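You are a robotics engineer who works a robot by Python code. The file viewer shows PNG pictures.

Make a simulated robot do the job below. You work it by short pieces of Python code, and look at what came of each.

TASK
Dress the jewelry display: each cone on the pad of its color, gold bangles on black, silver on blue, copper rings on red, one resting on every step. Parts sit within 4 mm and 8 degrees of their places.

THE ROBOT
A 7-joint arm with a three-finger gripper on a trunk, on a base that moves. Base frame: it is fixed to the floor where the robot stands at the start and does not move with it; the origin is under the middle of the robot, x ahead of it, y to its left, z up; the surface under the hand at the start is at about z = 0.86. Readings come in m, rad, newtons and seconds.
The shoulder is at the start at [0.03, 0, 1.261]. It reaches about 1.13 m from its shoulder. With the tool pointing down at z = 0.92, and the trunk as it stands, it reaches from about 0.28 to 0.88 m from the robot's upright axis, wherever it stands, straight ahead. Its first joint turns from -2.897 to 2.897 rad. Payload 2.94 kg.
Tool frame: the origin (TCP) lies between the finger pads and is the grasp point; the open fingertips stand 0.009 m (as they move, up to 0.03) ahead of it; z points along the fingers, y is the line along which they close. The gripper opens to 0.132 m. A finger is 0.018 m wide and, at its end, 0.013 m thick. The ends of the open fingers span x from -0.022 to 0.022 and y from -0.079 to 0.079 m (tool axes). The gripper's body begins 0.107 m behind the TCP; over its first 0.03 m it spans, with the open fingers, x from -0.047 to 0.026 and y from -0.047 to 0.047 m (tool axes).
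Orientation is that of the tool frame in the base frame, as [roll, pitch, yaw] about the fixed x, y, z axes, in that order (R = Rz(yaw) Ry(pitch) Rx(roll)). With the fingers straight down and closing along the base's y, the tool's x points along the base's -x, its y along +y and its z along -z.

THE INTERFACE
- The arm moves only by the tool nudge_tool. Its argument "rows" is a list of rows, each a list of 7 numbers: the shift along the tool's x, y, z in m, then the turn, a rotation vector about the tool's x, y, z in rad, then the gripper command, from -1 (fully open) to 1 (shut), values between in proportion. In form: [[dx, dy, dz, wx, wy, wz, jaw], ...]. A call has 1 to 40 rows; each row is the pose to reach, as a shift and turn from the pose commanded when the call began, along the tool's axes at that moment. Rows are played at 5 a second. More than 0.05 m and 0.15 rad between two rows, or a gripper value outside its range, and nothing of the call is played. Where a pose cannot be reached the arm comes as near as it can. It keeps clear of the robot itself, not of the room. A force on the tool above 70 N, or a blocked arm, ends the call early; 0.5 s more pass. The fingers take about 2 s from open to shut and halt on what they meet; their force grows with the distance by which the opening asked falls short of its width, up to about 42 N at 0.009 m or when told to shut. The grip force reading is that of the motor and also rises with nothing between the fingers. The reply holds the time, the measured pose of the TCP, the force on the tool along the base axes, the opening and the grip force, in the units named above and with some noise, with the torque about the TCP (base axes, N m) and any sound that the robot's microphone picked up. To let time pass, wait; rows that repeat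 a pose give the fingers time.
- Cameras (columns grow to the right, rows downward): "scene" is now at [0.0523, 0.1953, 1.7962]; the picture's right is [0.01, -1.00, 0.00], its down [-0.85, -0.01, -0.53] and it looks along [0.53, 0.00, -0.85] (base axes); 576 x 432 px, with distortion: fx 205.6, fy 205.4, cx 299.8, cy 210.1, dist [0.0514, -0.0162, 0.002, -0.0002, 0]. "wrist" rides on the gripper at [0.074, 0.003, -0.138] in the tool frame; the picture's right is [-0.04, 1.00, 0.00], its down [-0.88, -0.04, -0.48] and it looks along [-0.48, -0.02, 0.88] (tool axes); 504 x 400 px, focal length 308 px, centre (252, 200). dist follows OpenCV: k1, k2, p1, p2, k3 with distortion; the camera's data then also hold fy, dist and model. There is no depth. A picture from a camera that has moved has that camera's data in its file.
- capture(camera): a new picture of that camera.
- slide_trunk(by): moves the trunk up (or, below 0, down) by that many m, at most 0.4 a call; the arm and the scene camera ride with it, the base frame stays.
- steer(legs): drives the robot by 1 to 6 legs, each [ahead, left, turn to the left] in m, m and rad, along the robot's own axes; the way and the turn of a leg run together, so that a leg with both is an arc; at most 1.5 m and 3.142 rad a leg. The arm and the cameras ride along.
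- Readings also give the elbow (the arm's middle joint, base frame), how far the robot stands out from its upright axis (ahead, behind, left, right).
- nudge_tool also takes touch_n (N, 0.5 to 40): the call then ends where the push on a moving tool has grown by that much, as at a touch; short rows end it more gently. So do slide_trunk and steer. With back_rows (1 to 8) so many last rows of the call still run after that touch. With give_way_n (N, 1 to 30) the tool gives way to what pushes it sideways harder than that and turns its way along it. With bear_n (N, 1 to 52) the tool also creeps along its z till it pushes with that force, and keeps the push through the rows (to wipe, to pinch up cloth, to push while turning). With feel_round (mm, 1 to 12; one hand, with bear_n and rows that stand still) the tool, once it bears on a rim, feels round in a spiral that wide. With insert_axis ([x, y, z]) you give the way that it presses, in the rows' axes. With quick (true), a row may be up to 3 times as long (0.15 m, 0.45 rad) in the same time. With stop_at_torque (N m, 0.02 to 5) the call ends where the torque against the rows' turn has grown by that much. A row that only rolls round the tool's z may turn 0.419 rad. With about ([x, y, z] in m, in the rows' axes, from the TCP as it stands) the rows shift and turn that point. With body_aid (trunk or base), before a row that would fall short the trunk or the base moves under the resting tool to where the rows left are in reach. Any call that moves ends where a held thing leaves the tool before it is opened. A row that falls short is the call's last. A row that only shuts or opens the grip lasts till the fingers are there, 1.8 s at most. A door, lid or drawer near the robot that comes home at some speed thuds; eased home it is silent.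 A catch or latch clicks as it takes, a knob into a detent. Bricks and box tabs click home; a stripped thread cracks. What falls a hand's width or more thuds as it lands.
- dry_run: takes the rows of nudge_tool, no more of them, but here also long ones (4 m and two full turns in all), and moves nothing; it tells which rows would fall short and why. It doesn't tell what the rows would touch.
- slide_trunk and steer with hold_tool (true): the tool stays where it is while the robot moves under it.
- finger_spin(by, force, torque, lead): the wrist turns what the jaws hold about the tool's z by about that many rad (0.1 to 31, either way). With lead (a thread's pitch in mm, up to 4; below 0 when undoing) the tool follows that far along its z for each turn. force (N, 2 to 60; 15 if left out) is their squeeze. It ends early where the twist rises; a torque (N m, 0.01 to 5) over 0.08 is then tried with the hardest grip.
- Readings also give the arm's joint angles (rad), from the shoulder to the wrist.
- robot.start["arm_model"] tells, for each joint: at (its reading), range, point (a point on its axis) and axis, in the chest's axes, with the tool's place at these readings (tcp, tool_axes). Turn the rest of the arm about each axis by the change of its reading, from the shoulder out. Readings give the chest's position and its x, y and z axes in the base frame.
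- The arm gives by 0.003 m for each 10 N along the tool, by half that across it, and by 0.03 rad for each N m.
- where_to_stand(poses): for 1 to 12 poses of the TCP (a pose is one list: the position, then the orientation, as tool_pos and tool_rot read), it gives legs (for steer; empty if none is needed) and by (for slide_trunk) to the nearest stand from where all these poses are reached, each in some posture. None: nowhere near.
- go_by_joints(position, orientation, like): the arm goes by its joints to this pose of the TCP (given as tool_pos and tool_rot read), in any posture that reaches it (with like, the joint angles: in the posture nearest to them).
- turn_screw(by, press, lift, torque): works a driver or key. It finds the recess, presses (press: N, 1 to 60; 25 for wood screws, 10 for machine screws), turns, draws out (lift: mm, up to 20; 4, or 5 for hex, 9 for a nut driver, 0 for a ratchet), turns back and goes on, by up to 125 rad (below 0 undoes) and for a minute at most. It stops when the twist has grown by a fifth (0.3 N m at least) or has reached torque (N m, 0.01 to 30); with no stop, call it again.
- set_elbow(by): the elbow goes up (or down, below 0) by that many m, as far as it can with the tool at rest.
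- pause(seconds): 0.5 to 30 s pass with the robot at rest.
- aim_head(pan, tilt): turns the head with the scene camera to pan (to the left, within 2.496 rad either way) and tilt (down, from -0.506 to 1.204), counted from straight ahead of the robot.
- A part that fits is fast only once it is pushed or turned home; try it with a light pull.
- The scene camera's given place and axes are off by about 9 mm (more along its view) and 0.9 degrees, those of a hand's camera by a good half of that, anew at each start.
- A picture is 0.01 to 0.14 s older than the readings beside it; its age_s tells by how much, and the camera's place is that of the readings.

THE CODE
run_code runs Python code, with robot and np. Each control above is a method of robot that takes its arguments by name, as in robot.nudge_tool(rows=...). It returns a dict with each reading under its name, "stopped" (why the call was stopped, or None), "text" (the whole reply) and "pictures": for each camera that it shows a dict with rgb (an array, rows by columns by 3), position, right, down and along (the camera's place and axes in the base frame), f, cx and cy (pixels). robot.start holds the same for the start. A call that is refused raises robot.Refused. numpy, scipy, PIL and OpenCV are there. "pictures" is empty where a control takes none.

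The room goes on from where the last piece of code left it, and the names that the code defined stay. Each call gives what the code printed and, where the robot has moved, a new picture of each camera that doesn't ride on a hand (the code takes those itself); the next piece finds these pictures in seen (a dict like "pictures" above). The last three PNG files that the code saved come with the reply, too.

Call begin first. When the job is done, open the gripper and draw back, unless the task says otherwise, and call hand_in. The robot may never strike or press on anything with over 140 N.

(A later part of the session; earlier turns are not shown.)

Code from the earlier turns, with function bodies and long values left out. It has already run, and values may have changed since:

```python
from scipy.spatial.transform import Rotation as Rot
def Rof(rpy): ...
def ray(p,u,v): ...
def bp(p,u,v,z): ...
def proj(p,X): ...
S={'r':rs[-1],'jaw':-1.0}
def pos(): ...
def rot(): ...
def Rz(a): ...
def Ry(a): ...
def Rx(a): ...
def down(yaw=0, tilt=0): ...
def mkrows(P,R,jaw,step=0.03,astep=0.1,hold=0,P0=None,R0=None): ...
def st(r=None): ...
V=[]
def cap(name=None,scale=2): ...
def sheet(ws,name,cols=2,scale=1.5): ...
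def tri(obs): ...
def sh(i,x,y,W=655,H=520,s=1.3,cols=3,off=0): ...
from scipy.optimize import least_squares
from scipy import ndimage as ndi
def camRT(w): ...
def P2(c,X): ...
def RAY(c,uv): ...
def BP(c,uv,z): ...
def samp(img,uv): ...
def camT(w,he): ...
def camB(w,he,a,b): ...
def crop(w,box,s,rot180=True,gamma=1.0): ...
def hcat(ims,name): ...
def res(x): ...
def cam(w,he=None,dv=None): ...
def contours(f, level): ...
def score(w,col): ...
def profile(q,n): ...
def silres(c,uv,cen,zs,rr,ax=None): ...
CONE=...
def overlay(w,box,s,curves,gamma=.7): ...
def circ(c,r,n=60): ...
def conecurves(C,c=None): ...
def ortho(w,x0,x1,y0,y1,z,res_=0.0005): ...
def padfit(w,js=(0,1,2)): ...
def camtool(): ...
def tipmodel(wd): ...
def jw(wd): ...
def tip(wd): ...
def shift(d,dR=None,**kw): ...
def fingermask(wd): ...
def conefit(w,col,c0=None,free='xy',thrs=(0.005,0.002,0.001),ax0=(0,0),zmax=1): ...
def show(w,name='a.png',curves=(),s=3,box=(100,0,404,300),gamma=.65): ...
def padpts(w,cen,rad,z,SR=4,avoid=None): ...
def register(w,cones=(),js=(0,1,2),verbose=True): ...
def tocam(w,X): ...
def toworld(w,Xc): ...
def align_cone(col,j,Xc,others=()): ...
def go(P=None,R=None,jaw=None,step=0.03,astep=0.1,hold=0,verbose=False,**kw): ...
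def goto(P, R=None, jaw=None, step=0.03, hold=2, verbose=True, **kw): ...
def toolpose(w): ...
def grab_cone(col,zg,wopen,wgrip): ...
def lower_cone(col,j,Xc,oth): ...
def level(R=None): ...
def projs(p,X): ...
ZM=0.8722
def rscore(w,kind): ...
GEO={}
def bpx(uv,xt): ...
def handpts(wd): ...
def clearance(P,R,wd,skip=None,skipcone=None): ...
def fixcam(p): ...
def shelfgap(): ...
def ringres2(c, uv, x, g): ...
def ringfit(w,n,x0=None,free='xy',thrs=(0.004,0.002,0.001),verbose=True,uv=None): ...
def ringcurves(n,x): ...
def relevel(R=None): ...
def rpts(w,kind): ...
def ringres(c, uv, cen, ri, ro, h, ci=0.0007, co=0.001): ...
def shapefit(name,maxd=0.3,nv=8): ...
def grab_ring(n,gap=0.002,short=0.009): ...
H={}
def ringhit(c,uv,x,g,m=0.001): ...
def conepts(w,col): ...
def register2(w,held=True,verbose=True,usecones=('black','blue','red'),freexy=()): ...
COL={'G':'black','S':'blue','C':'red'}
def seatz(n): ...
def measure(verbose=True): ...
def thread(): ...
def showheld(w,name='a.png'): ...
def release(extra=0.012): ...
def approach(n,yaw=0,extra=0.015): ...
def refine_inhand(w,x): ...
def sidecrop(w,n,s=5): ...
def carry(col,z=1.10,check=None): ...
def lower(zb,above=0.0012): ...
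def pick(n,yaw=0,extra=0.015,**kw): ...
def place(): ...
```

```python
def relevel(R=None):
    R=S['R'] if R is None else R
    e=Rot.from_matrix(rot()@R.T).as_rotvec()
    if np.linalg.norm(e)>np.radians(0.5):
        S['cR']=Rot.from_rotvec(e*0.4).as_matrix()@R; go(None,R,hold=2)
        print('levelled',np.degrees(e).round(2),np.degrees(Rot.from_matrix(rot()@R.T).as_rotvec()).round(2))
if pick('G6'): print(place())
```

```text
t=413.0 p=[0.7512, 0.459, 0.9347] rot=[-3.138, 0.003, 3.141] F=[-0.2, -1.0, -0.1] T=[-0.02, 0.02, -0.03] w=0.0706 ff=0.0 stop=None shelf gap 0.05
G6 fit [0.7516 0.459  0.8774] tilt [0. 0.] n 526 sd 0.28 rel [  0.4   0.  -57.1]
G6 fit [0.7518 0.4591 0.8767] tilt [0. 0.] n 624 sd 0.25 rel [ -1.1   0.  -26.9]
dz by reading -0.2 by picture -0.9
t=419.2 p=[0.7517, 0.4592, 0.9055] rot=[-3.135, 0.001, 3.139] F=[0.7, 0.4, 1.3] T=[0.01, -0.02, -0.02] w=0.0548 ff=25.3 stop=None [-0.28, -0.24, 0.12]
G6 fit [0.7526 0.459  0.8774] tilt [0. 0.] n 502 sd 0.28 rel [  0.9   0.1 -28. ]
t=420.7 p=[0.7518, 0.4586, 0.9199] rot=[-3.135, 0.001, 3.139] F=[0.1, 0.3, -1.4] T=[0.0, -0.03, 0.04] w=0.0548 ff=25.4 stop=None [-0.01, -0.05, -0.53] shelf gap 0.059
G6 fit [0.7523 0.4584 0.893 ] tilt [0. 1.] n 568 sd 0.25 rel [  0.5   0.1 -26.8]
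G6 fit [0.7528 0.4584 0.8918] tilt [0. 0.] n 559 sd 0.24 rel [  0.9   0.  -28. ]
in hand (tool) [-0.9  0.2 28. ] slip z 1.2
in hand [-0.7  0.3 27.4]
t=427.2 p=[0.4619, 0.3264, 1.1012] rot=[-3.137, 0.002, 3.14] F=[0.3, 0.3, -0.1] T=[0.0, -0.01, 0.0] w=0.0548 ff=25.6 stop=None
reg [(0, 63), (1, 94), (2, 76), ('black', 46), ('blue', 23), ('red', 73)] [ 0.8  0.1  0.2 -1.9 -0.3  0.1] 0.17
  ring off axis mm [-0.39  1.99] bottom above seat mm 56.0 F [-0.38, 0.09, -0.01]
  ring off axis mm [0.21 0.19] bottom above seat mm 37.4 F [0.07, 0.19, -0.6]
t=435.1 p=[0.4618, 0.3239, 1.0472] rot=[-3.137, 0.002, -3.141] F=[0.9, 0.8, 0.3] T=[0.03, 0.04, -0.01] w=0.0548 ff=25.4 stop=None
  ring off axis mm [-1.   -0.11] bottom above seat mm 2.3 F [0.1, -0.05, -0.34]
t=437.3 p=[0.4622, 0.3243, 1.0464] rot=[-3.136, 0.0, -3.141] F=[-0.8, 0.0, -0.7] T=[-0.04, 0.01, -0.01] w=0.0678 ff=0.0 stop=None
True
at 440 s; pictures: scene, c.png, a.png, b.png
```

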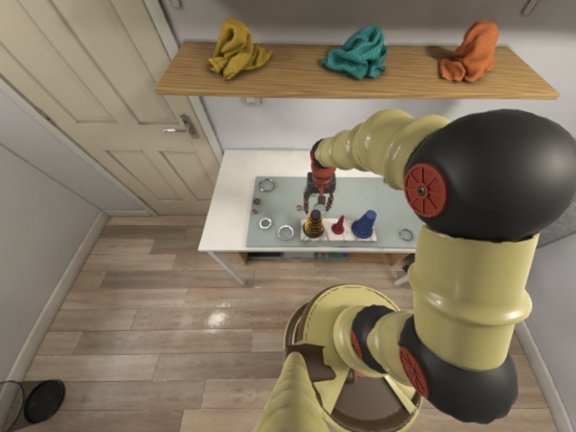

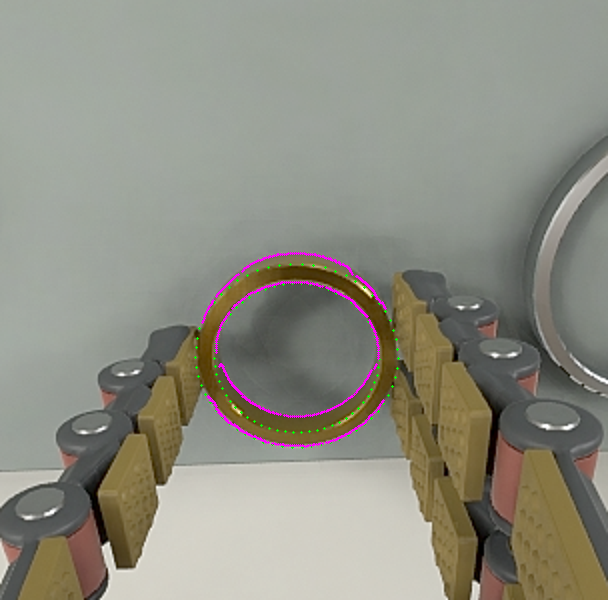

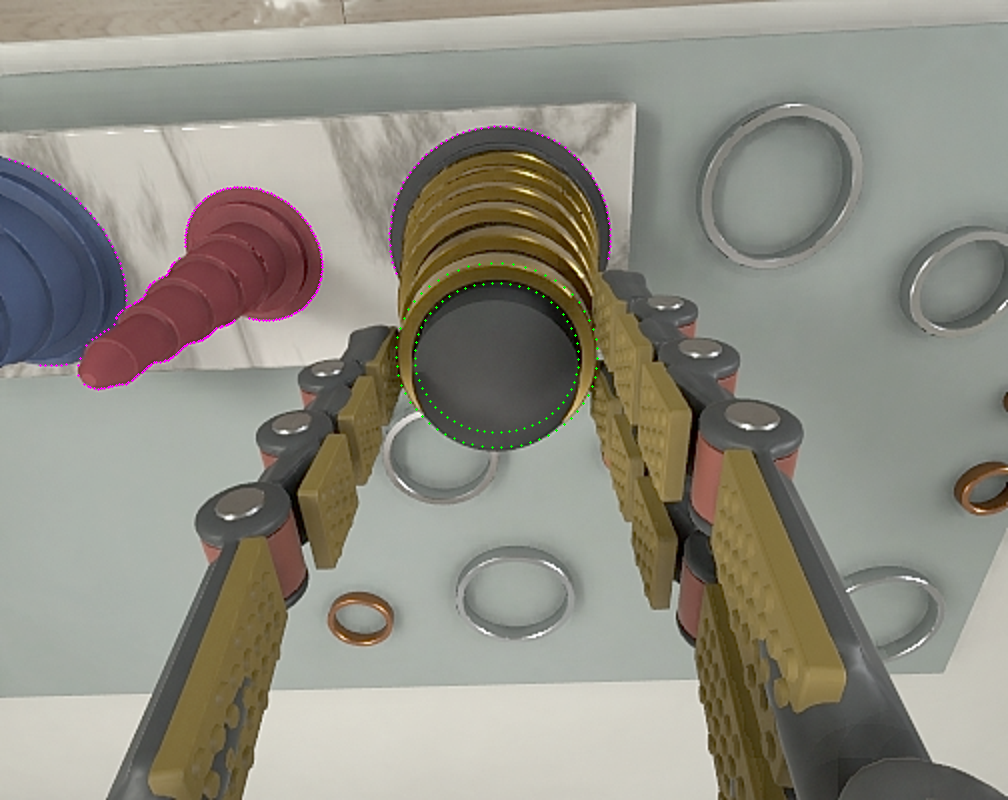

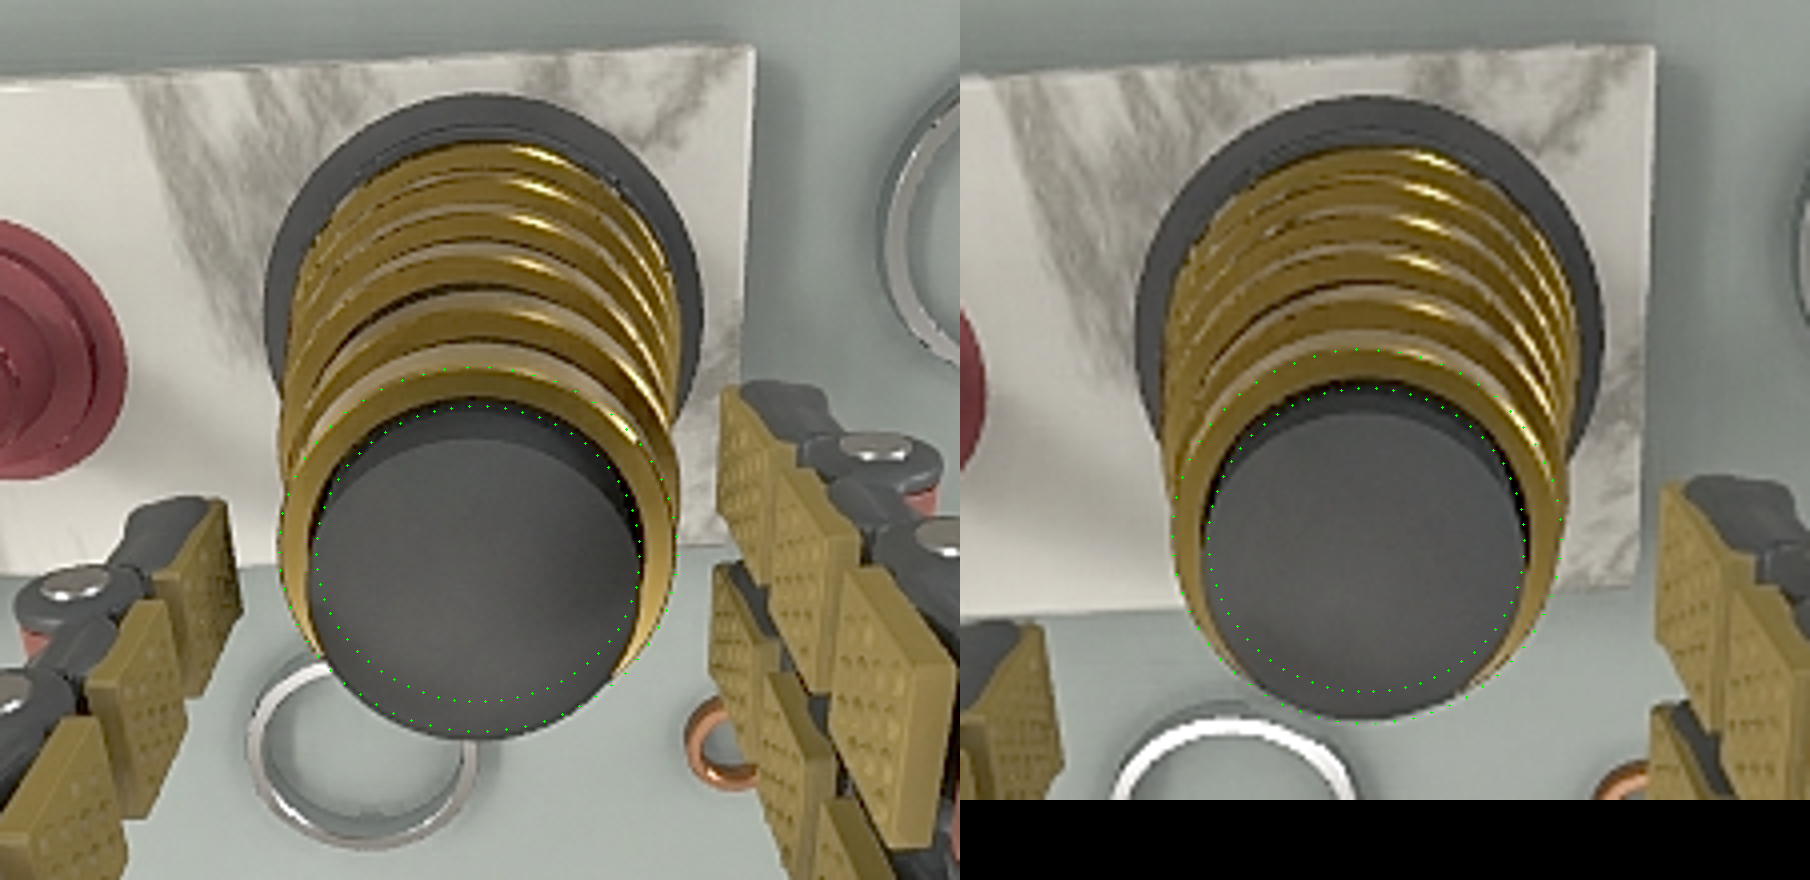

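```python
approach('S1')
w=cap(); I=w['rgb'].astype(float)
box=(160,70,340,250)
s=ndi.gaussian_filter((I[...,0]+I[...,2])/2-I[...,1],0.7)
gm=np.hypot(ndi.gaussian_filter(I.mean(2),0.8,order=(0,1)),ndi.gaussian_filter(I.mean(2),0.8,order=(1,0)))
def g2(a,lo,hi): return {'rgb':np.repeat((np.clip((a-lo)/(hi-lo),0,1)*255).astype(np.uint8)[...,None],3,2)}
hcat([crop(w,box,4,False),crop(g2(s,-12,4),box,3,False),crop(g2(gm,0,15),box,3,False)],'a.png')
```

```text
t=446.8 p=[0.7359, 0.5718, 0.9382] rot=[-3.136, 0.003, 3.14] F=[-0.9, -0.4, 0.6] T=[-0.03, 0.0, 0.02] w=0.1007 ff=0.0 stop=None shelf gap 0.062
at 447 s; pictures: scene, a.png
```

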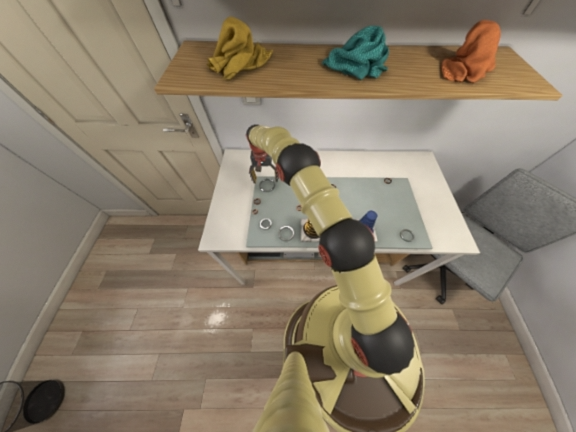

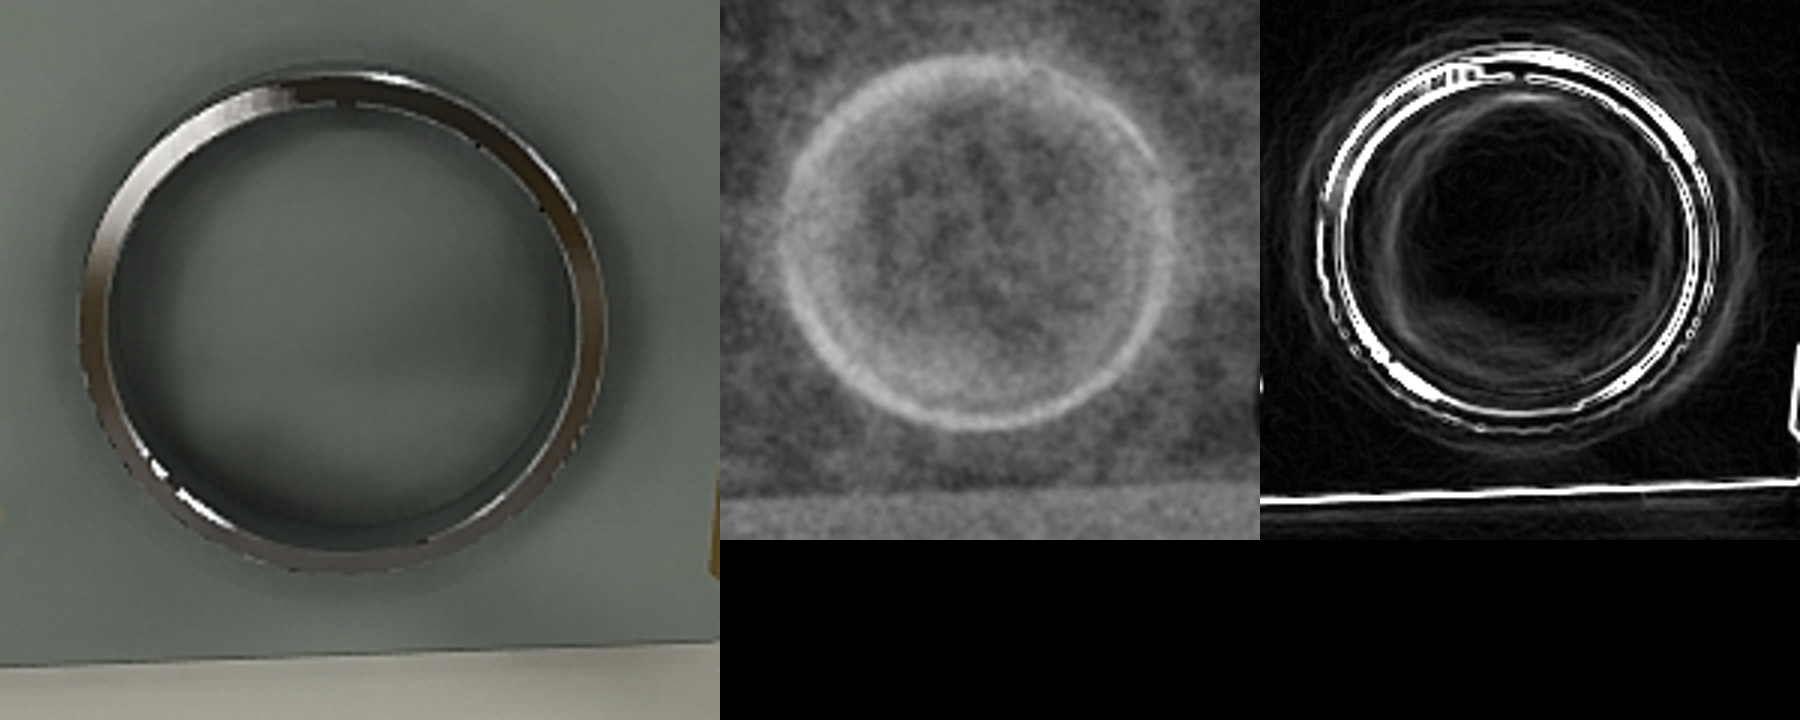

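```python
def gradimg(w):
    if 'grad' not in w:
        I=np.sqrt(w['rgb'].astype(float))*16
        w['grad']=(np.stack([ndi.gaussian_filter(I[...,k],0.7,order=(0,1)) for k in range(3)],-1),np.stack([ndi.gaussian_filter(I[...,k],0.7,order=(1,0)) for k in range(3)],-1))
        if 'fm' not in w: w['fm']=fingermask(w['gw'])
    return w['grad']
INS=0.0003
def topcircles(c,x,g,na=120):
    a=np.linspace(0,2*np.pi,na,endpoint=False); e=np.stack([np.cos(a),np.sin(a),0*a],1); Rr=Rot.from_rotvec([x[3],x[4],0]).as_matrix(); out=[]
    for r_ in (g['ri']+INS,g['ro']-INS):
        p0=P2(c,x[:3]+(e*r_+[0,0,g['h']/2])@Rr.T); t=np.roll(p0,-1,0)-np.roll(p0,1,0); nn=np.stack([t[:,1],-t[:,0]],1); nn/=np.linalg.norm(nn,axis=1)[:,None]; out.append((p0,nn))
    return np.concatenate([o[0] for o in out]),np.concatenate([o[1] for o in out])
def edgeresp(w,uv,nn):
    gx,gy=gradimg(w); return np.linalg.norm(samp(gx,uv)*nn[...,0:1]+samp(gy,uv)*nn[...,1:2],axis=-1)
def topfit(w,n,x0=None,free='xy',verbose=True,search=0.005,**kw):
    g=GEO[n]; c=cam(w); gradimg(w)
    x=np.r_[g['xy'],ZM+g['h']/2,0,0] if x0 is None else np.r_[x0,0,0][:5].astype(float)
    def valid(uv): return w['fm'][np.clip(uv[:,1],0,399).astype(int),np.clip(uv[:,0],0,503).astype(int)]==0
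    best=None
    for dx in np.arange(-search,search+1e-6,0.0005):
        for dy in np.arange(-search,search+1e-6,0.0005):
            uv,nn=topcircles(c,x+[dx,dy,0,0,0],g,48); k=valid(uv); sc=np.minimum(edgeresp(w,uv[k],nn[k]),14).mean()
            if best is None or sc>best[0]: best=(sc,dx,dy)
    x[:2]+=best[1:]
    idx={'xy':[0,1],'xyz':[0,1,2],'xya':[0,1,3,4],'all':[0,1,2,3,4]}[free]
    def full(y): z=x.copy(); z[idx]=y; return z
    for rng in (2.0,1.5,1.5):
        uv,nn=topcircles(c,x,g); s=np.arange(-rng,rng+.01,0.1)
        E=edgeresp(w,uv[:,None]+s[None,:,None]*nn[:,None],nn[:,None]); k=E.argmax(1)
        ok=valid(uv)&(k>0)&(k<len(s)-1)&(E.max(1)>4); pt=uv+s[k][:,None]*nn
        f=least_squares(lambda y:((topcircles(c,full(y),g)[0]-pt)*nn).sum(1)[ok],x[idx],loss='soft_l1',f_scale=0.4,x_scale=0.001); x=full(f.x)
    mm=np.linalg.norm(x[:3]-c[1])/308*1000
    w['used']=pt[ok]; w['sd']=f.fun.std()*mm
    if verbose: print(n,'topfit',x[:3].round(4),'tilt',np.degrees(x[3:]).round(1),'n',ok.sum(),'sd',round(w['sd'],2),'rel',((x[:3]-toolpose(w)[1])*1000).round(1))
    return x
ringfit0=ringfit
for nm in ('G2','G4','G6'):
    for ww in V:
        if np.linalg.norm(ww['tp'][:2]-GEO[nm]['xy'])<0.004 and ww['tp'][2]<0.91 and abs(ww['gw']-2*GEO[nm]['ro'])<0.003:
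            a=ringfit0(ww,nm); topfit(ww,nm); ringfit0(ww,nm,a,'all'); topfit(ww,nm,a,'xyz',search=0.001)
x=topfit(w,'S1'); topfit(w,'S1',x,'xyz'); topfit(w,'S1',x,'all'); show(w,box=(160,70,340,250),s=5,curves=ringcurves('S1',x))
```

```text
G2 fit [0.721  0.1175 0.8774] tilt [0. 0.] n 845 sd 0.22 rel [  0.4   0.5 -23.5]
G2 topfit [0.7208 0.1174 0.8774] tilt [0. 0.] n 180 sd 0.37 rel [  0.2   0.4 -23.5]
G2 fit [0.7206 0.1176 0.8787] tilt [0.  0.8] n 865 sd 0.24 rel [ -0.1   0.5 -22.1]
G2 topfit [0.7202 0.1178 0.8783] tilt [0. 0.] n 188 sd 0.36 rel [ -0.5   0.8 -22.5]
G4 fit [0.6119 0.1605 0.8774] tilt [0. 0.] n 674 sd 0.27 rel [  0.8   0.1 -27. ]
G4 topfit [0.6116 0.1606 0.8774] tilt [0. 0.] n 204 sd 0.43 rel [  0.5   0.2 -27. ]
G4 fit [0.6116 0.1606 0.8783] tilt [-0.   0.8] n 687 sd 0.29 rel [  0.4   0.2 -26.1]
G4 topfit [0.6109 0.1606 0.8784] tilt [0. 0.] n 185 sd 0.37 rel [ -0.2   0.3 -26. ]
G6 fit [0.7526 0.459  0.8774] tilt [0. 0.] n 502 sd 0.28 rel [  0.9   0.1 -28. ]
G6 topfit [0.7521 0.459  0.8774] tilt [0. 0.] n 176 sd 0.32 rel [  0.5   0.1 -28. ]
G6 fit [0.7525 0.459  0.8776] tilt [-0.1 -0.2] n 505 sd 0.29 rel [  0.8   0.1 -27.7]
G6 topfit [0.7517 0.4591 0.8782] tilt [0. 0.] n 180 sd 0.32 rel [  0.1   0.2 -27.1]
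S1 topfit [0.7345 0.5693 0.8774] tilt [0. 0.] n 220 sd 0.46 rel [ -1.3  -2.2 -60.8]
S1 topfit [0.7354 0.5689 0.8758] tilt [0. 0.] n 215 sd 0.36 rel [ -0.4  -2.5 -62.4]
S1 topfit [0.7354 0.5689 0.8756] tilt [ 0.9 -0.3] n 217 sd 0.35 rel [ -0.4  -2.6 -62.5]
at 447 s; pictures: a.png
```

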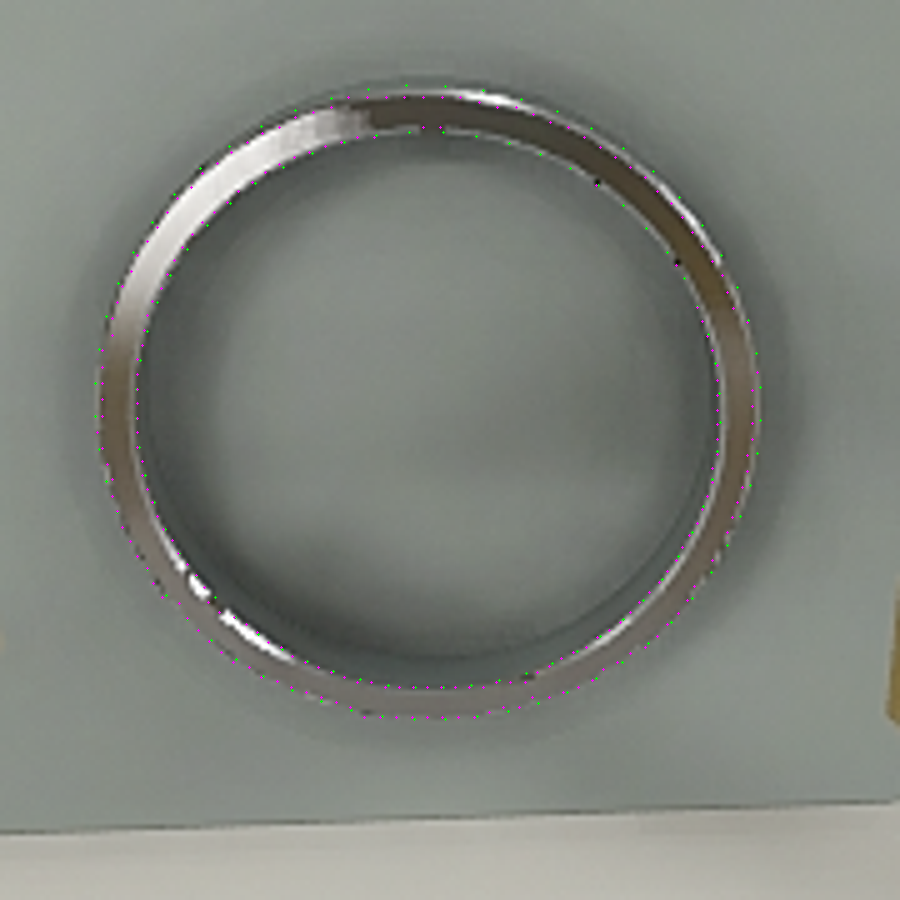

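```python
def ringfit(w,n,x0=None,free='xy',verbose=True,**kw):
    if n[0]=='S':
        x=topfit(w,n,x0,free,verbose,search=0.005 if x0 is None else 0.003); w['sd']*=0.8; return x
    return ringfit0(w,n,x0,free,verbose=verbose,**kw)
def finish_pick(n,**kw):
    res_=grab_ring(n,**kw)
    if not res_: return False
    w,x=res_; show(w,'c.png',curves=ringcurves(n,x),s=2)
    good=abs(x[2]-toworld(w,H['Xc'])[2])<0.003 and np.linalg.norm(x[3:])<np.radians(3.5) and w['sd']<0.45 and abs(S['r']['grip_width']-2*GEO[n]['ro'])<0.0028
    if good: refine_inhand(w,x)
    else: print('CHECK the grasp')
    return good
def pick(n,yaw=0,extra=0.015,**kw):
    approach(n,yaw,extra); return finish_pick(n,**kw)
if finish_pick('S1'):
    carry('blue'); w,e,zb,ok=thread(); showheld(w); print(st(),ok)
```

```text
S1 topfit [0.7345 0.5693 0.8774] tilt [0. 0.] n 220 sd 0.46 rel [ -1.3  -2.2 -60.8]
S1 topfit [0.7342 0.57   0.877 ] tilt [0. 0.] n 202 sd 0.34 rel [  1.8   0.6 -21.7]
dz by reading 0.8 by picture 0.5
t=453.2 p=[0.7349, 0.5693, 0.8998] rot=[-3.141, -0.001, 3.138] F=[-0.3, -0.3, 1.2] T=[-0.07, 0.0, -0.01] w=0.0842 ff=30.8 stop=None [0.04, -0.01, 0.86]
S1 topfit [0.7351 0.5698 0.8774] tilt [0. 0.] n 184 sd 0.33 rel [  0.2   0.5 -22.5]
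t=454.7 p=[0.736, 0.5694, 0.9158] rot=[3.141, -0.001, 3.14] F=[-0.4, -0.2, 0.9] T=[-0.01, 0.01, 0.01] w=0.0842 ff=31.0 stop=None [0.05, -0.18, -0.63] shelf gap 0.076
S1 topfit [0.7358 0.57   0.8936] tilt [-0.1  0.1] n 177 sd 0.39 rel [  0.1   0.7 -22.2]
S1 topfit [0.7359 0.5699 0.8932] tilt [0. 0.] n 178 sd 0.38 rel [  0.2   0.6 -22.5]
in hand (tool) [-0.2  0.6 22.5] slip z 0.4
in hand [-0.2  0.6 22.4]
t=463.7 p=[0.4625, 0.0938, 1.1004] rot=[-3.135, 0.001, 3.14] F=[0.1, -0.3, -0.7] T=[-0.02, 0.0, 0.0] w=0.0828 ff=23.8 stop=None
reg [(0, 66), (1, 76), (2, 68), ('blue', 73), ('red', 55)] [-0.1 -0.9 -1.2  2.8 -0.3 -0.4] 0.11
  ring off axis mm [-0.77  0.59] bottom above seat mm 169.1 F [-0.18, -0.19, -0.4]
  ring off axis mm [-0.58 -0.57] bottom above seat mm 148.0 F [-0.35, 0.19, -0.39]
reg [(0, 49), (1, 51), ('blue', 90), ('red', 55)] [-0.  -0.4  0.1  1.9  1.4 -0.8] 0.11
  ring off axis mm [ 1.07 -1.37] bottom above seat mm 29.0 F [0.15, -0.15, -0.6]
  ring off axis mm [-0.1  -1.36] bottom above seat mm 28.1 F [0.23, -0.1, -0.5]
  ring off axis mm [-0.12 -0.37] bottom above seat mm 26.3 F [-0.27, -0.03, -0.42]
t=472.9 p=[0.4627, 0.0917, 0.956] rot=[-3.135, 0.003, 3.14] F=[0.4, -0.4, -0.5] T=[0.03, -0.01, -0.02] w=0.0828 ff=24.5 stop=None True
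at 473 s; pictures: scene, c.png, a.png
```

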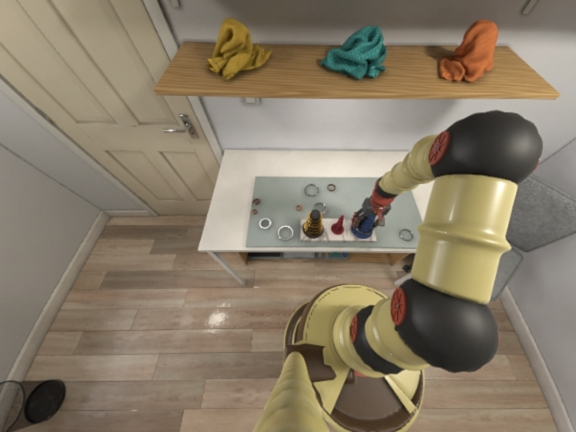

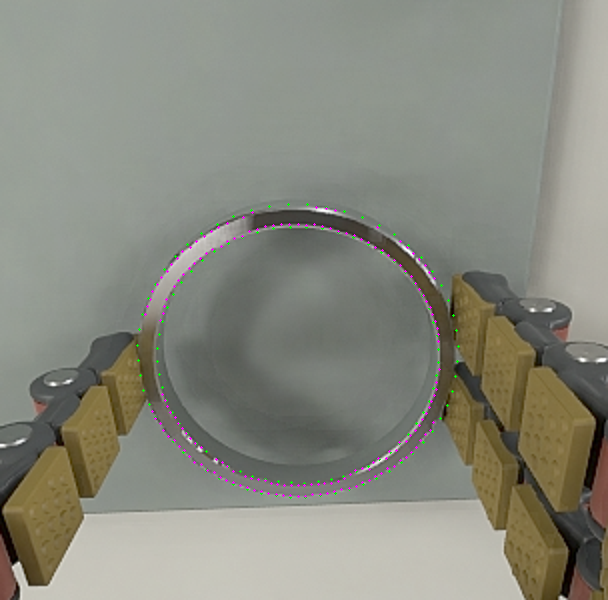

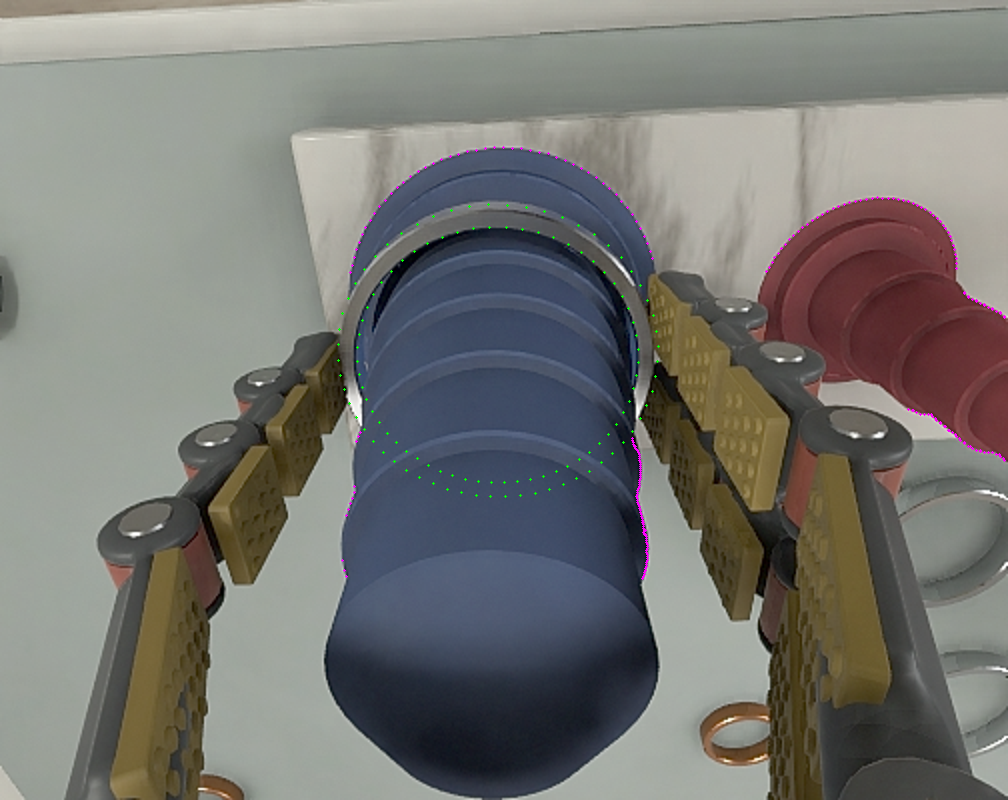

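```python
w,e,zb,ok=lower(zb); print(ok)
if ok: w=release()
```

```text
STOP stopped in row 7: the force on the tool changed by as much as was asked; the commanded pos
t=474.8 p=[0.4635, 0.0929, 0.9534] rot=[-3.135, 0.003, 3.14] F=[0.2, -0.2, -1.1] T=[-0.03, 0.0, 0.01] w=0.0828 ff=23.7 stop=stopped in row 7: the force on the tool changed by as much as was asked; the commanded pose now lies on the row's line, as far along as the tool got
  ring off axis mm [-0.18  0.28] bottom above seat mm 23.4 F [0.2, -0.2, -1.1]
False
at 475 s; pictures: scene, a.png
```

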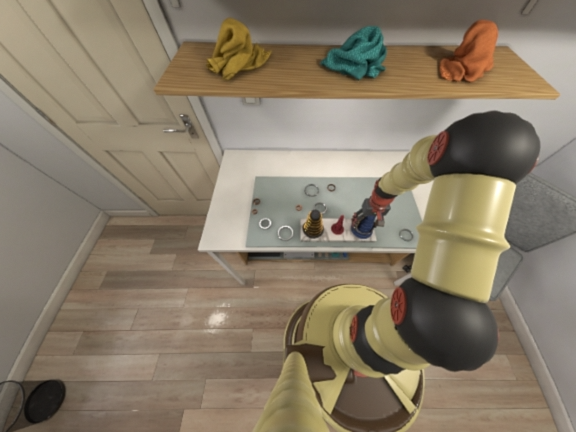

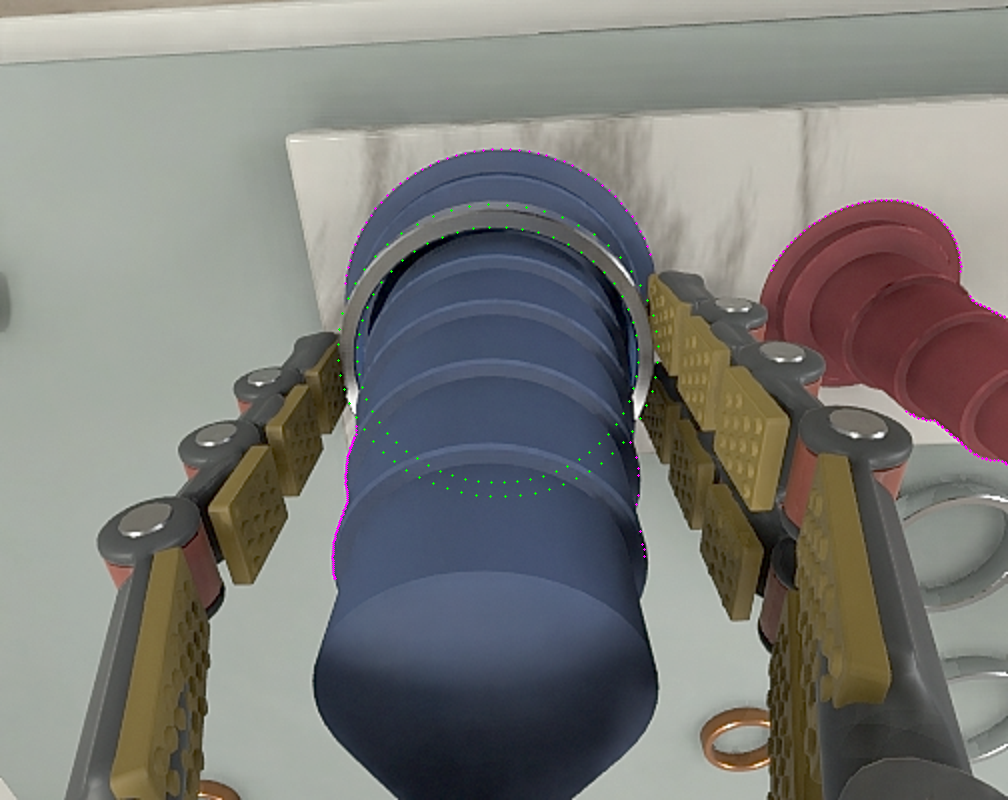

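```python
for ww in V[-7:]:
    X=toworld(ww,H['Xc']); x=topfit(ww,'S1',X,'xy',verbose=False,search=0.002); x2=topfit(ww,'S1',x,'all',verbose=False,search=0.0005)
    print(ww['tp'],ww['gw'],((x[:3]-X)*1000).round(2),round(ww['sd'],2),((x2[:3]-X)*1000).round(2),np.degrees(x2[3:]).round(1))
ww=V[-6]; ww.pop('used'); w.pop('used')
hcat([show(ww,None,box=(160,90,340,260),s=5,curves=ringcurves('S1',np.r_[toworld(ww,H['Xc']),0,0])),show(w,None,box=(160,90,340,260),s=5,curves=ringcurves('S1',np.r_[toworld(w,H['Xc']),0,0])+conecurves(CONE['blue'])[2:5])],'a.png')
register2(w,freexy=('blue',))
```

```text
[0.736  0.5694 0.9158] 0.0842 [-0.01 -0.02  0.  ] 0.39 [-0.03  0.    0.07] [-0.2  0.1]
[0.4625 0.0938 1.1004] 0.0828 [ 0.81 -0.48  0.  ] 0.33 [ 0.85 -0.46  0.1 ] [-0.2  1.3]
[0.462  0.0927 1.078 ] 0.0828 [ 0.88 -0.5   0.  ] 0.32 [ 0.88 -0.48 -0.02] [0.  1.1]
[0.4643 0.0911 0.9587] 0.0828 [ 0.39 -0.55  0.  ] 0.25 [-0.12 -0.52  0.3 ] [-0.   2.2]
[0.4635 0.0912 0.9595] 0.0828 [ 0.4  -0.53  0.  ] 0.29 [-0.14 -0.4   0.92] [0.9 1.9]
[0.4627 0.0917 0.956 ] 0.0828 [ 0.45 -0.45  0.  ] 0.29 [-0.03 -0.41  0.95] [0.7 1.5]
[0.4635 0.0929 0.9534] 0.0828 [ 0.5  -0.43  0.  ] 0.26 [ 0.17 -0.44  1.89] [-0. -0.]
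reg [(0, 49), (1, 49), ('blue', 91), ('red', 54)] [-0.3 -0.1 -0.1  0.8  1.3 -1.1  0.   0. ] 0.1
at 475 s; pictures: a.png
```

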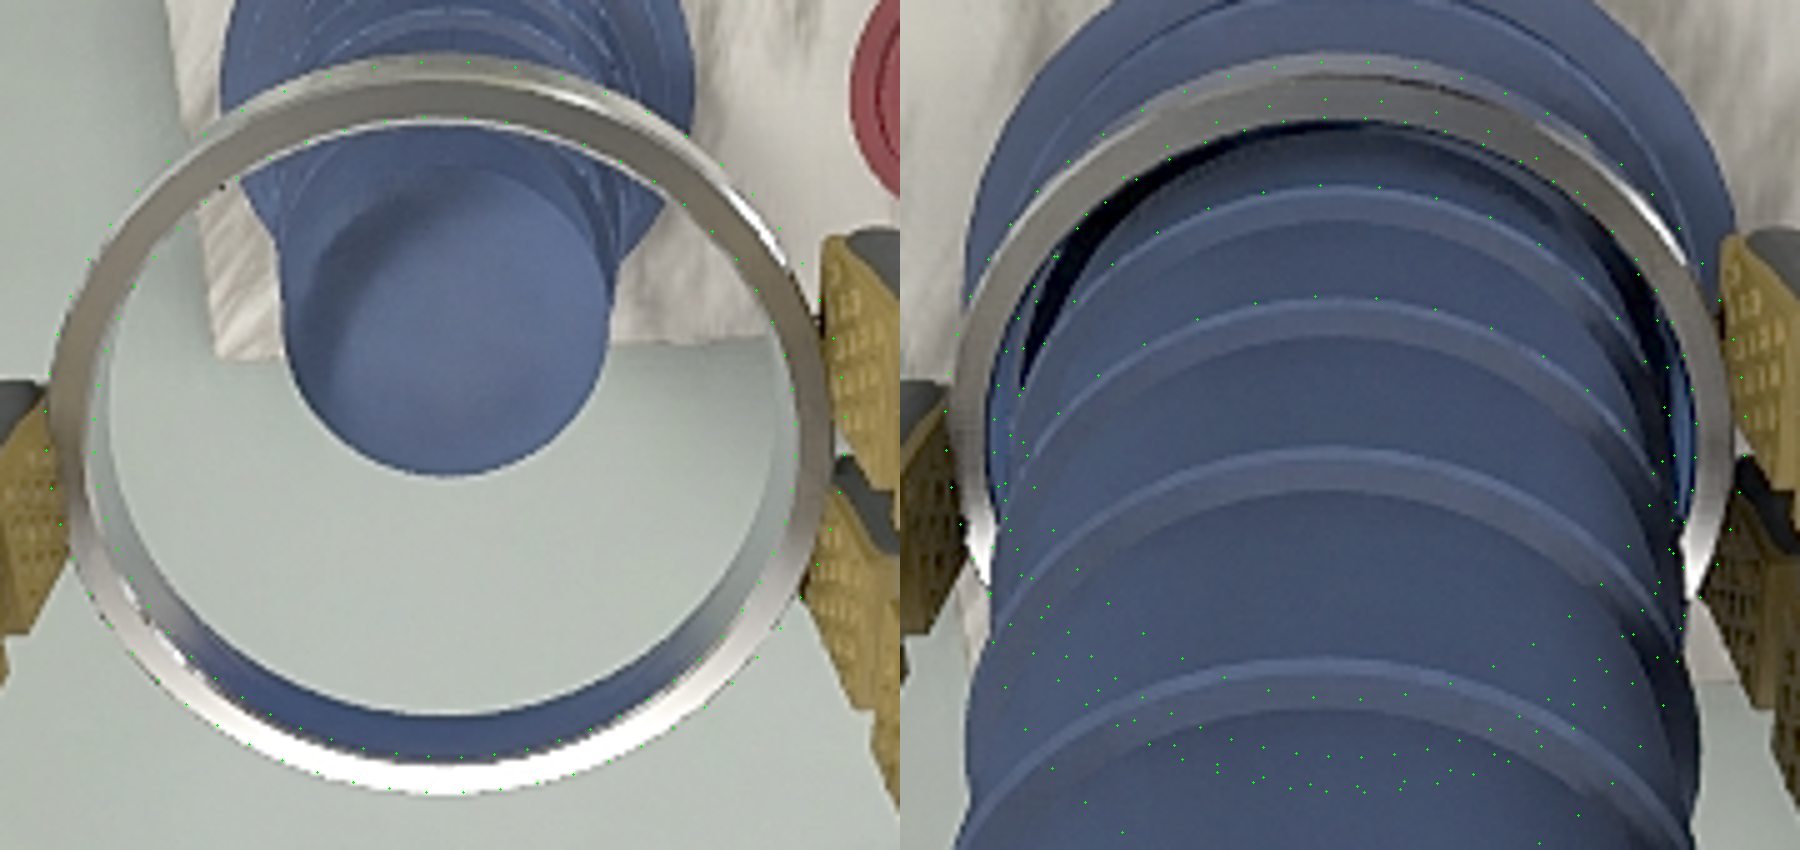

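```python
def update_inhand(w):
    n=H['n']; X=toworld(w,H['Xc'])
    if n[0]=='C': x=None
    x=topfit(w,n,X,'xy',verbose=False,search=0.002); d=x[:3]-X
    print('  in-hand shift',(d*1000).round(2),'sd',round(w['sd'],2),'n',len(w['used']),'w',w['gw'])
    if w['sd']<0.5 and np.linalg.norm(d)<0.0025: H['Xc']=tocam(w,x[:3])
update_inhand(V[-5])
def realign(tol=0.0005,tries=4):
    w,e,zb=measure(False)
    for i in range(tries):
        if np.linalg.norm(e)<tol: break
        shift([e[0]*0.8,e[1]*0.8,-0.0005],hold=3); w,e,zb=measure(False)
    return w,e,zb
shift([0,0,0.005],step=0.002,hold=2)
w,e,zb=realign()
w,e,zb,ok=lower(zb); print(ok)
if ok: w=release()
```

```text
in-hand shift [ 0.88 -0.5   0.  ] sd 0.36 n 194 w 0.0828
  ring off axis mm [0.54 0.26] bottom above seat mm 27.3 F [-0.22, -0.01, -0.67]
  ring off axis mm [0.72 0.22] bottom above seat mm 27.2 F [-0.11, -0.04, -0.26]
  ring off axis mm [-0.23 -0.69] bottom above seat mm 26.7 F [0.14, -0.08, -0.39]
  ring off axis mm [-0.1  0.3] bottom above seat mm 26.3 F [0.21, 0.03, -0.78]
t=481.7 p=[0.4623, 0.0941, 0.9434] rot=[-3.135, 0.003, 3.14] F=[0.1, 0.7, -0.8] T=[0.03, 0.01, -0.03] w=0.0828 ff=24.3 stop=None
  ring off axis mm [-0.13  0.54] bottom above seat mm 13.2 F [0.02, 0.05, -0.45]
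True
t=484.1 p=[0.4623, 0.0942, 0.9434] rot=[-3.135, 0.0, 3.139] F=[-0.3, 0.2, 0.3] T=[0.02, -0.01, 0.01] w=0.0969 ff=0.0 stop=None
at 491 s; pictures: scene, a.png, b.png
```

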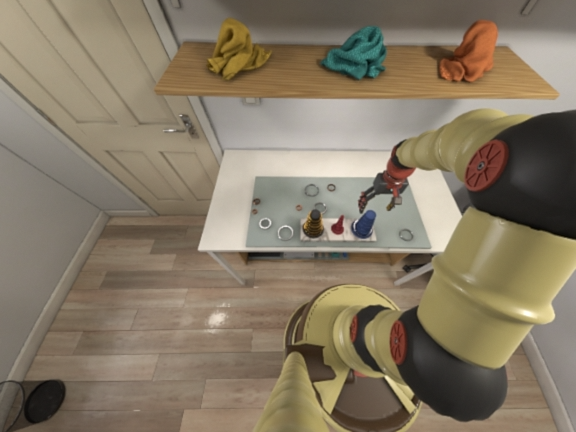

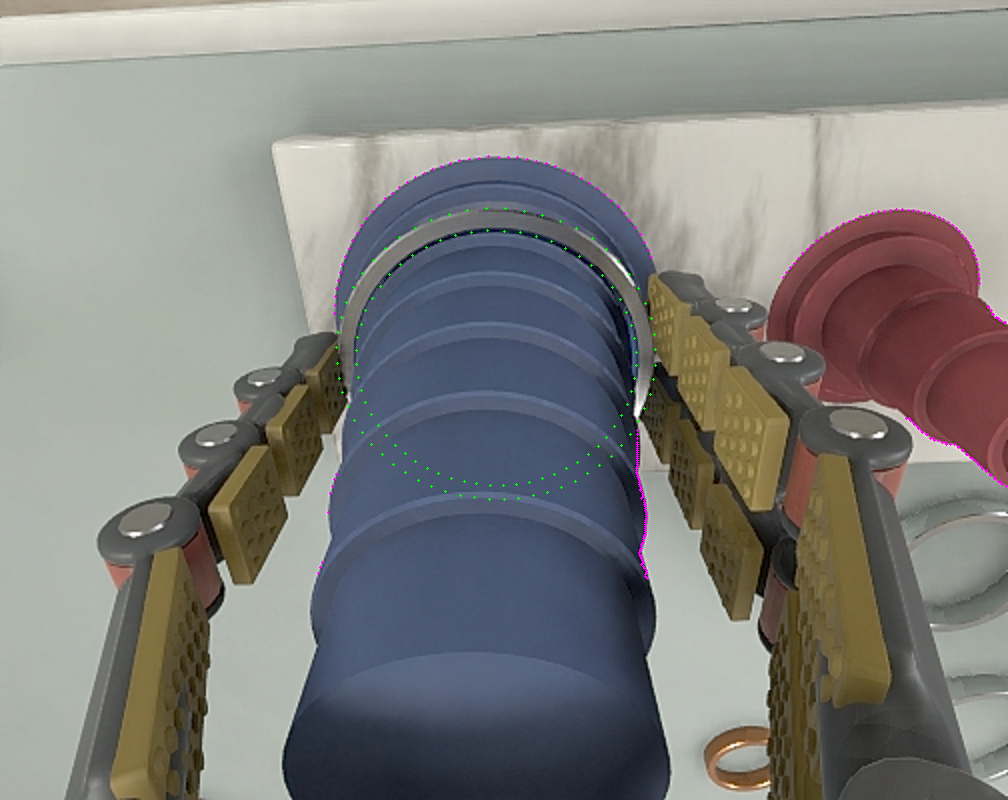

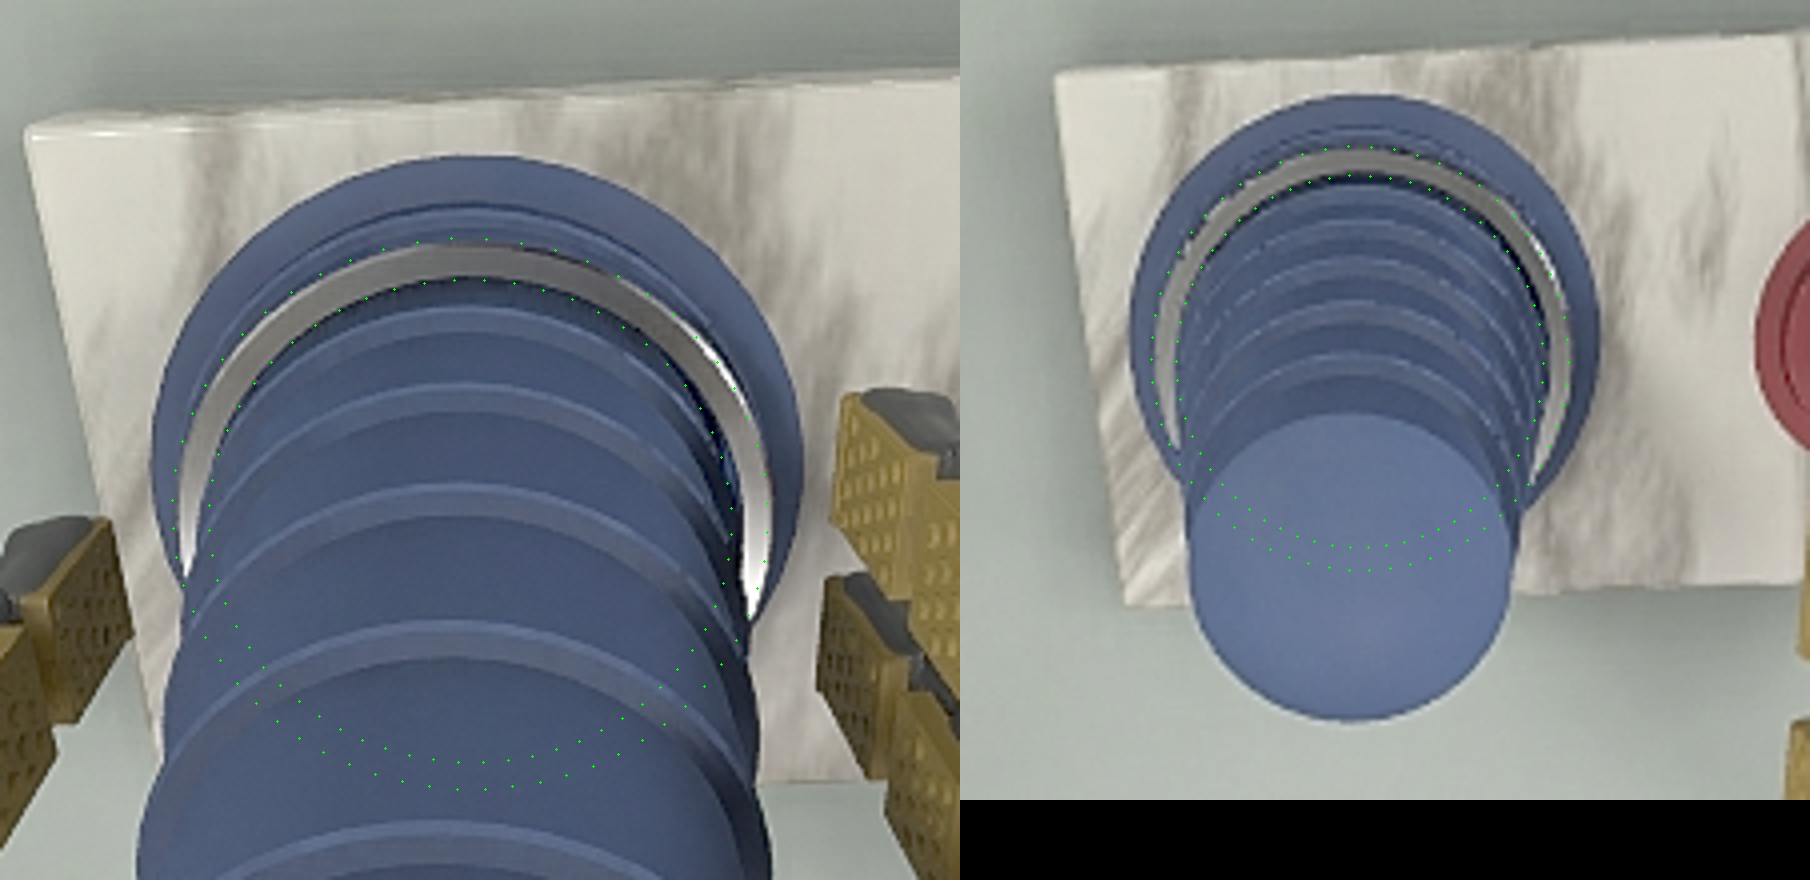

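```python
def place():
    n=H['n']; carry(COL[n[0]])
    w=cap(); update_inhand(w)
    w,e,zb,ok=thread()
    if not ok or np.linalg.norm(e)>0.0012: showheld(w); print('CHECK alignment'); return False
    for attempt in range(2):
        w,e,zb,ok=lower(zb)
        if ok: release(); return True
        if attempt==0 and zb>seatz(n)+0.018:
            print('caught on the rim, retry'); shift([0,0,0.005],step=0.002,hold=2); w,e,zb=realign()
        else: break
    print('CHECK lowering'); return False
if pick('S2'): print(place())
```

```text
t=497.2 p=[0.7028, 0.3222, 0.9389] rot=[-3.138, 0.005, 3.139] F=[-0.3, -0.7, 0.5] T=[0.0, 0.0, 0.01] w=0.0945 ff=0.1 stop=None shelf gap 0.064
S2 topfit [0.7046 0.3229 0.8774] tilt [0. 0.] n 225 sd 0.48 rel [  1.5   1.3 -61.3]
S2 topfit [0.7054 0.3219 0.8766] tilt [0. 0.] n 209 sd 0.35 rel [ -1.3  -0.6 -24.2]
dz by reading -0.3 by picture -1.0
t=503.7 p=[0.7043, 0.3226, 0.9016] rot=[-3.136, 0.002, 3.139] F=[0.0, -0.3, 2.3] T=[0.03, -0.01, 0.03] w=0.0785 ff=25.9 stop=None [-0.37, 0.19, 0.89]
S2 topfit [0.7052 0.3228 0.8774] tilt [0. 0.] n 194 sd 0.41 rel [  0.9   0.3 -24. ]
t=505.2 p=[0.7041, 0.3233, 0.9154] rot=[-3.134, 0.002, 3.139] F=[-0.7, -0.1, -1.0] T=[-0.03, -0.01, 0.02] w=0.0785 ff=24.8 stop=None [-0.19, 0.35, -0.2] shelf gap 0.077
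S2 topfit [0.7042 0.3233 0.8927] tilt [-0.1  0. ] n 182 sd 0.4 rel [  0.3   0.4 -22.8]
S2 topfit [0.7047 0.3233 0.8915] tilt [0. 0.] n 170 sd 0.33 rel [  0.8   0.4 -24. ]
in hand (tool) [-0.7  0.6 24. ] slip z 1.1
in hand [-0.5  0.6 23.4]
t=511.4 p=[0.4624, 0.0935, 1.1013] rot=[-3.138, 0.002, 3.14] F=[0.3, 0.4, -0.5] T=[-0.03, -0.01, -0.02] w=0.0785 ff=24.9 stop=None
  in-hand shift [ 0.36 -0.3   0.  ] sd 0.39 n 203 w 0.0785
reg [(0, 65), (1, 77), (2, 69), ('blue', 72), ('red', 63)] [ 0.4 -1.7 -0.2  2.4 -0.1 -0.2] 0.13
  ring off axis mm [-0.02 -0.77] bottom above seat mm 148.3 F [-0.5, -0.54, -0.56]
  ring off axis mm [-1.21 -0.12] bottom above seat mm 124.2 F [0.12, 0.14, -0.63]
reg [(0, 55), (1, 55), (2, 9), ('blue', 88), ('red', 88)] [-0.1  0.1 -0.1  0.2  1.6 -0.6] 0.12
  ring off axis mm [0.34 1.43] bottom above seat mm 27.6 F [0.06, 0.18, -0.45]
  ring off axis mm [-0.43  0.45] bottom above seat mm 26.1 F [0.0, -0.38, -0.29]
  ring off axis mm [-0.29  0.55] bottom above seat mm 25.5 F [0.04, -0.17, -0.37]
  ring off axis mm [-0.23 -0.38] bottom above seat mm 24.8 F [-0.23, 0.03, -0.33]
STOP stopped in row 9: the force on the tool changed by as much as was asked; the commanded pos
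t=523.5 p=[0.4632, 0.0918, 0.9709] rot=[-3.14, 0.003, 3.14] F=[0.3, -0.3, -0.5] T=[-0.03, 0.0, -0.01] w=0.0785 ff=24.8 stop=stopped in row 9: the force on the tool changed by as much as was asked; the commanded pose now lies on the row's line, as far along as the tool got
  ring off axis mm [-0.   -0.57] bottom above seat mm 17.9 F [0.3, -0.3, -0.5]
CHECK lowering
False
at 523 s; pictures: scene, c.png, a.png
```

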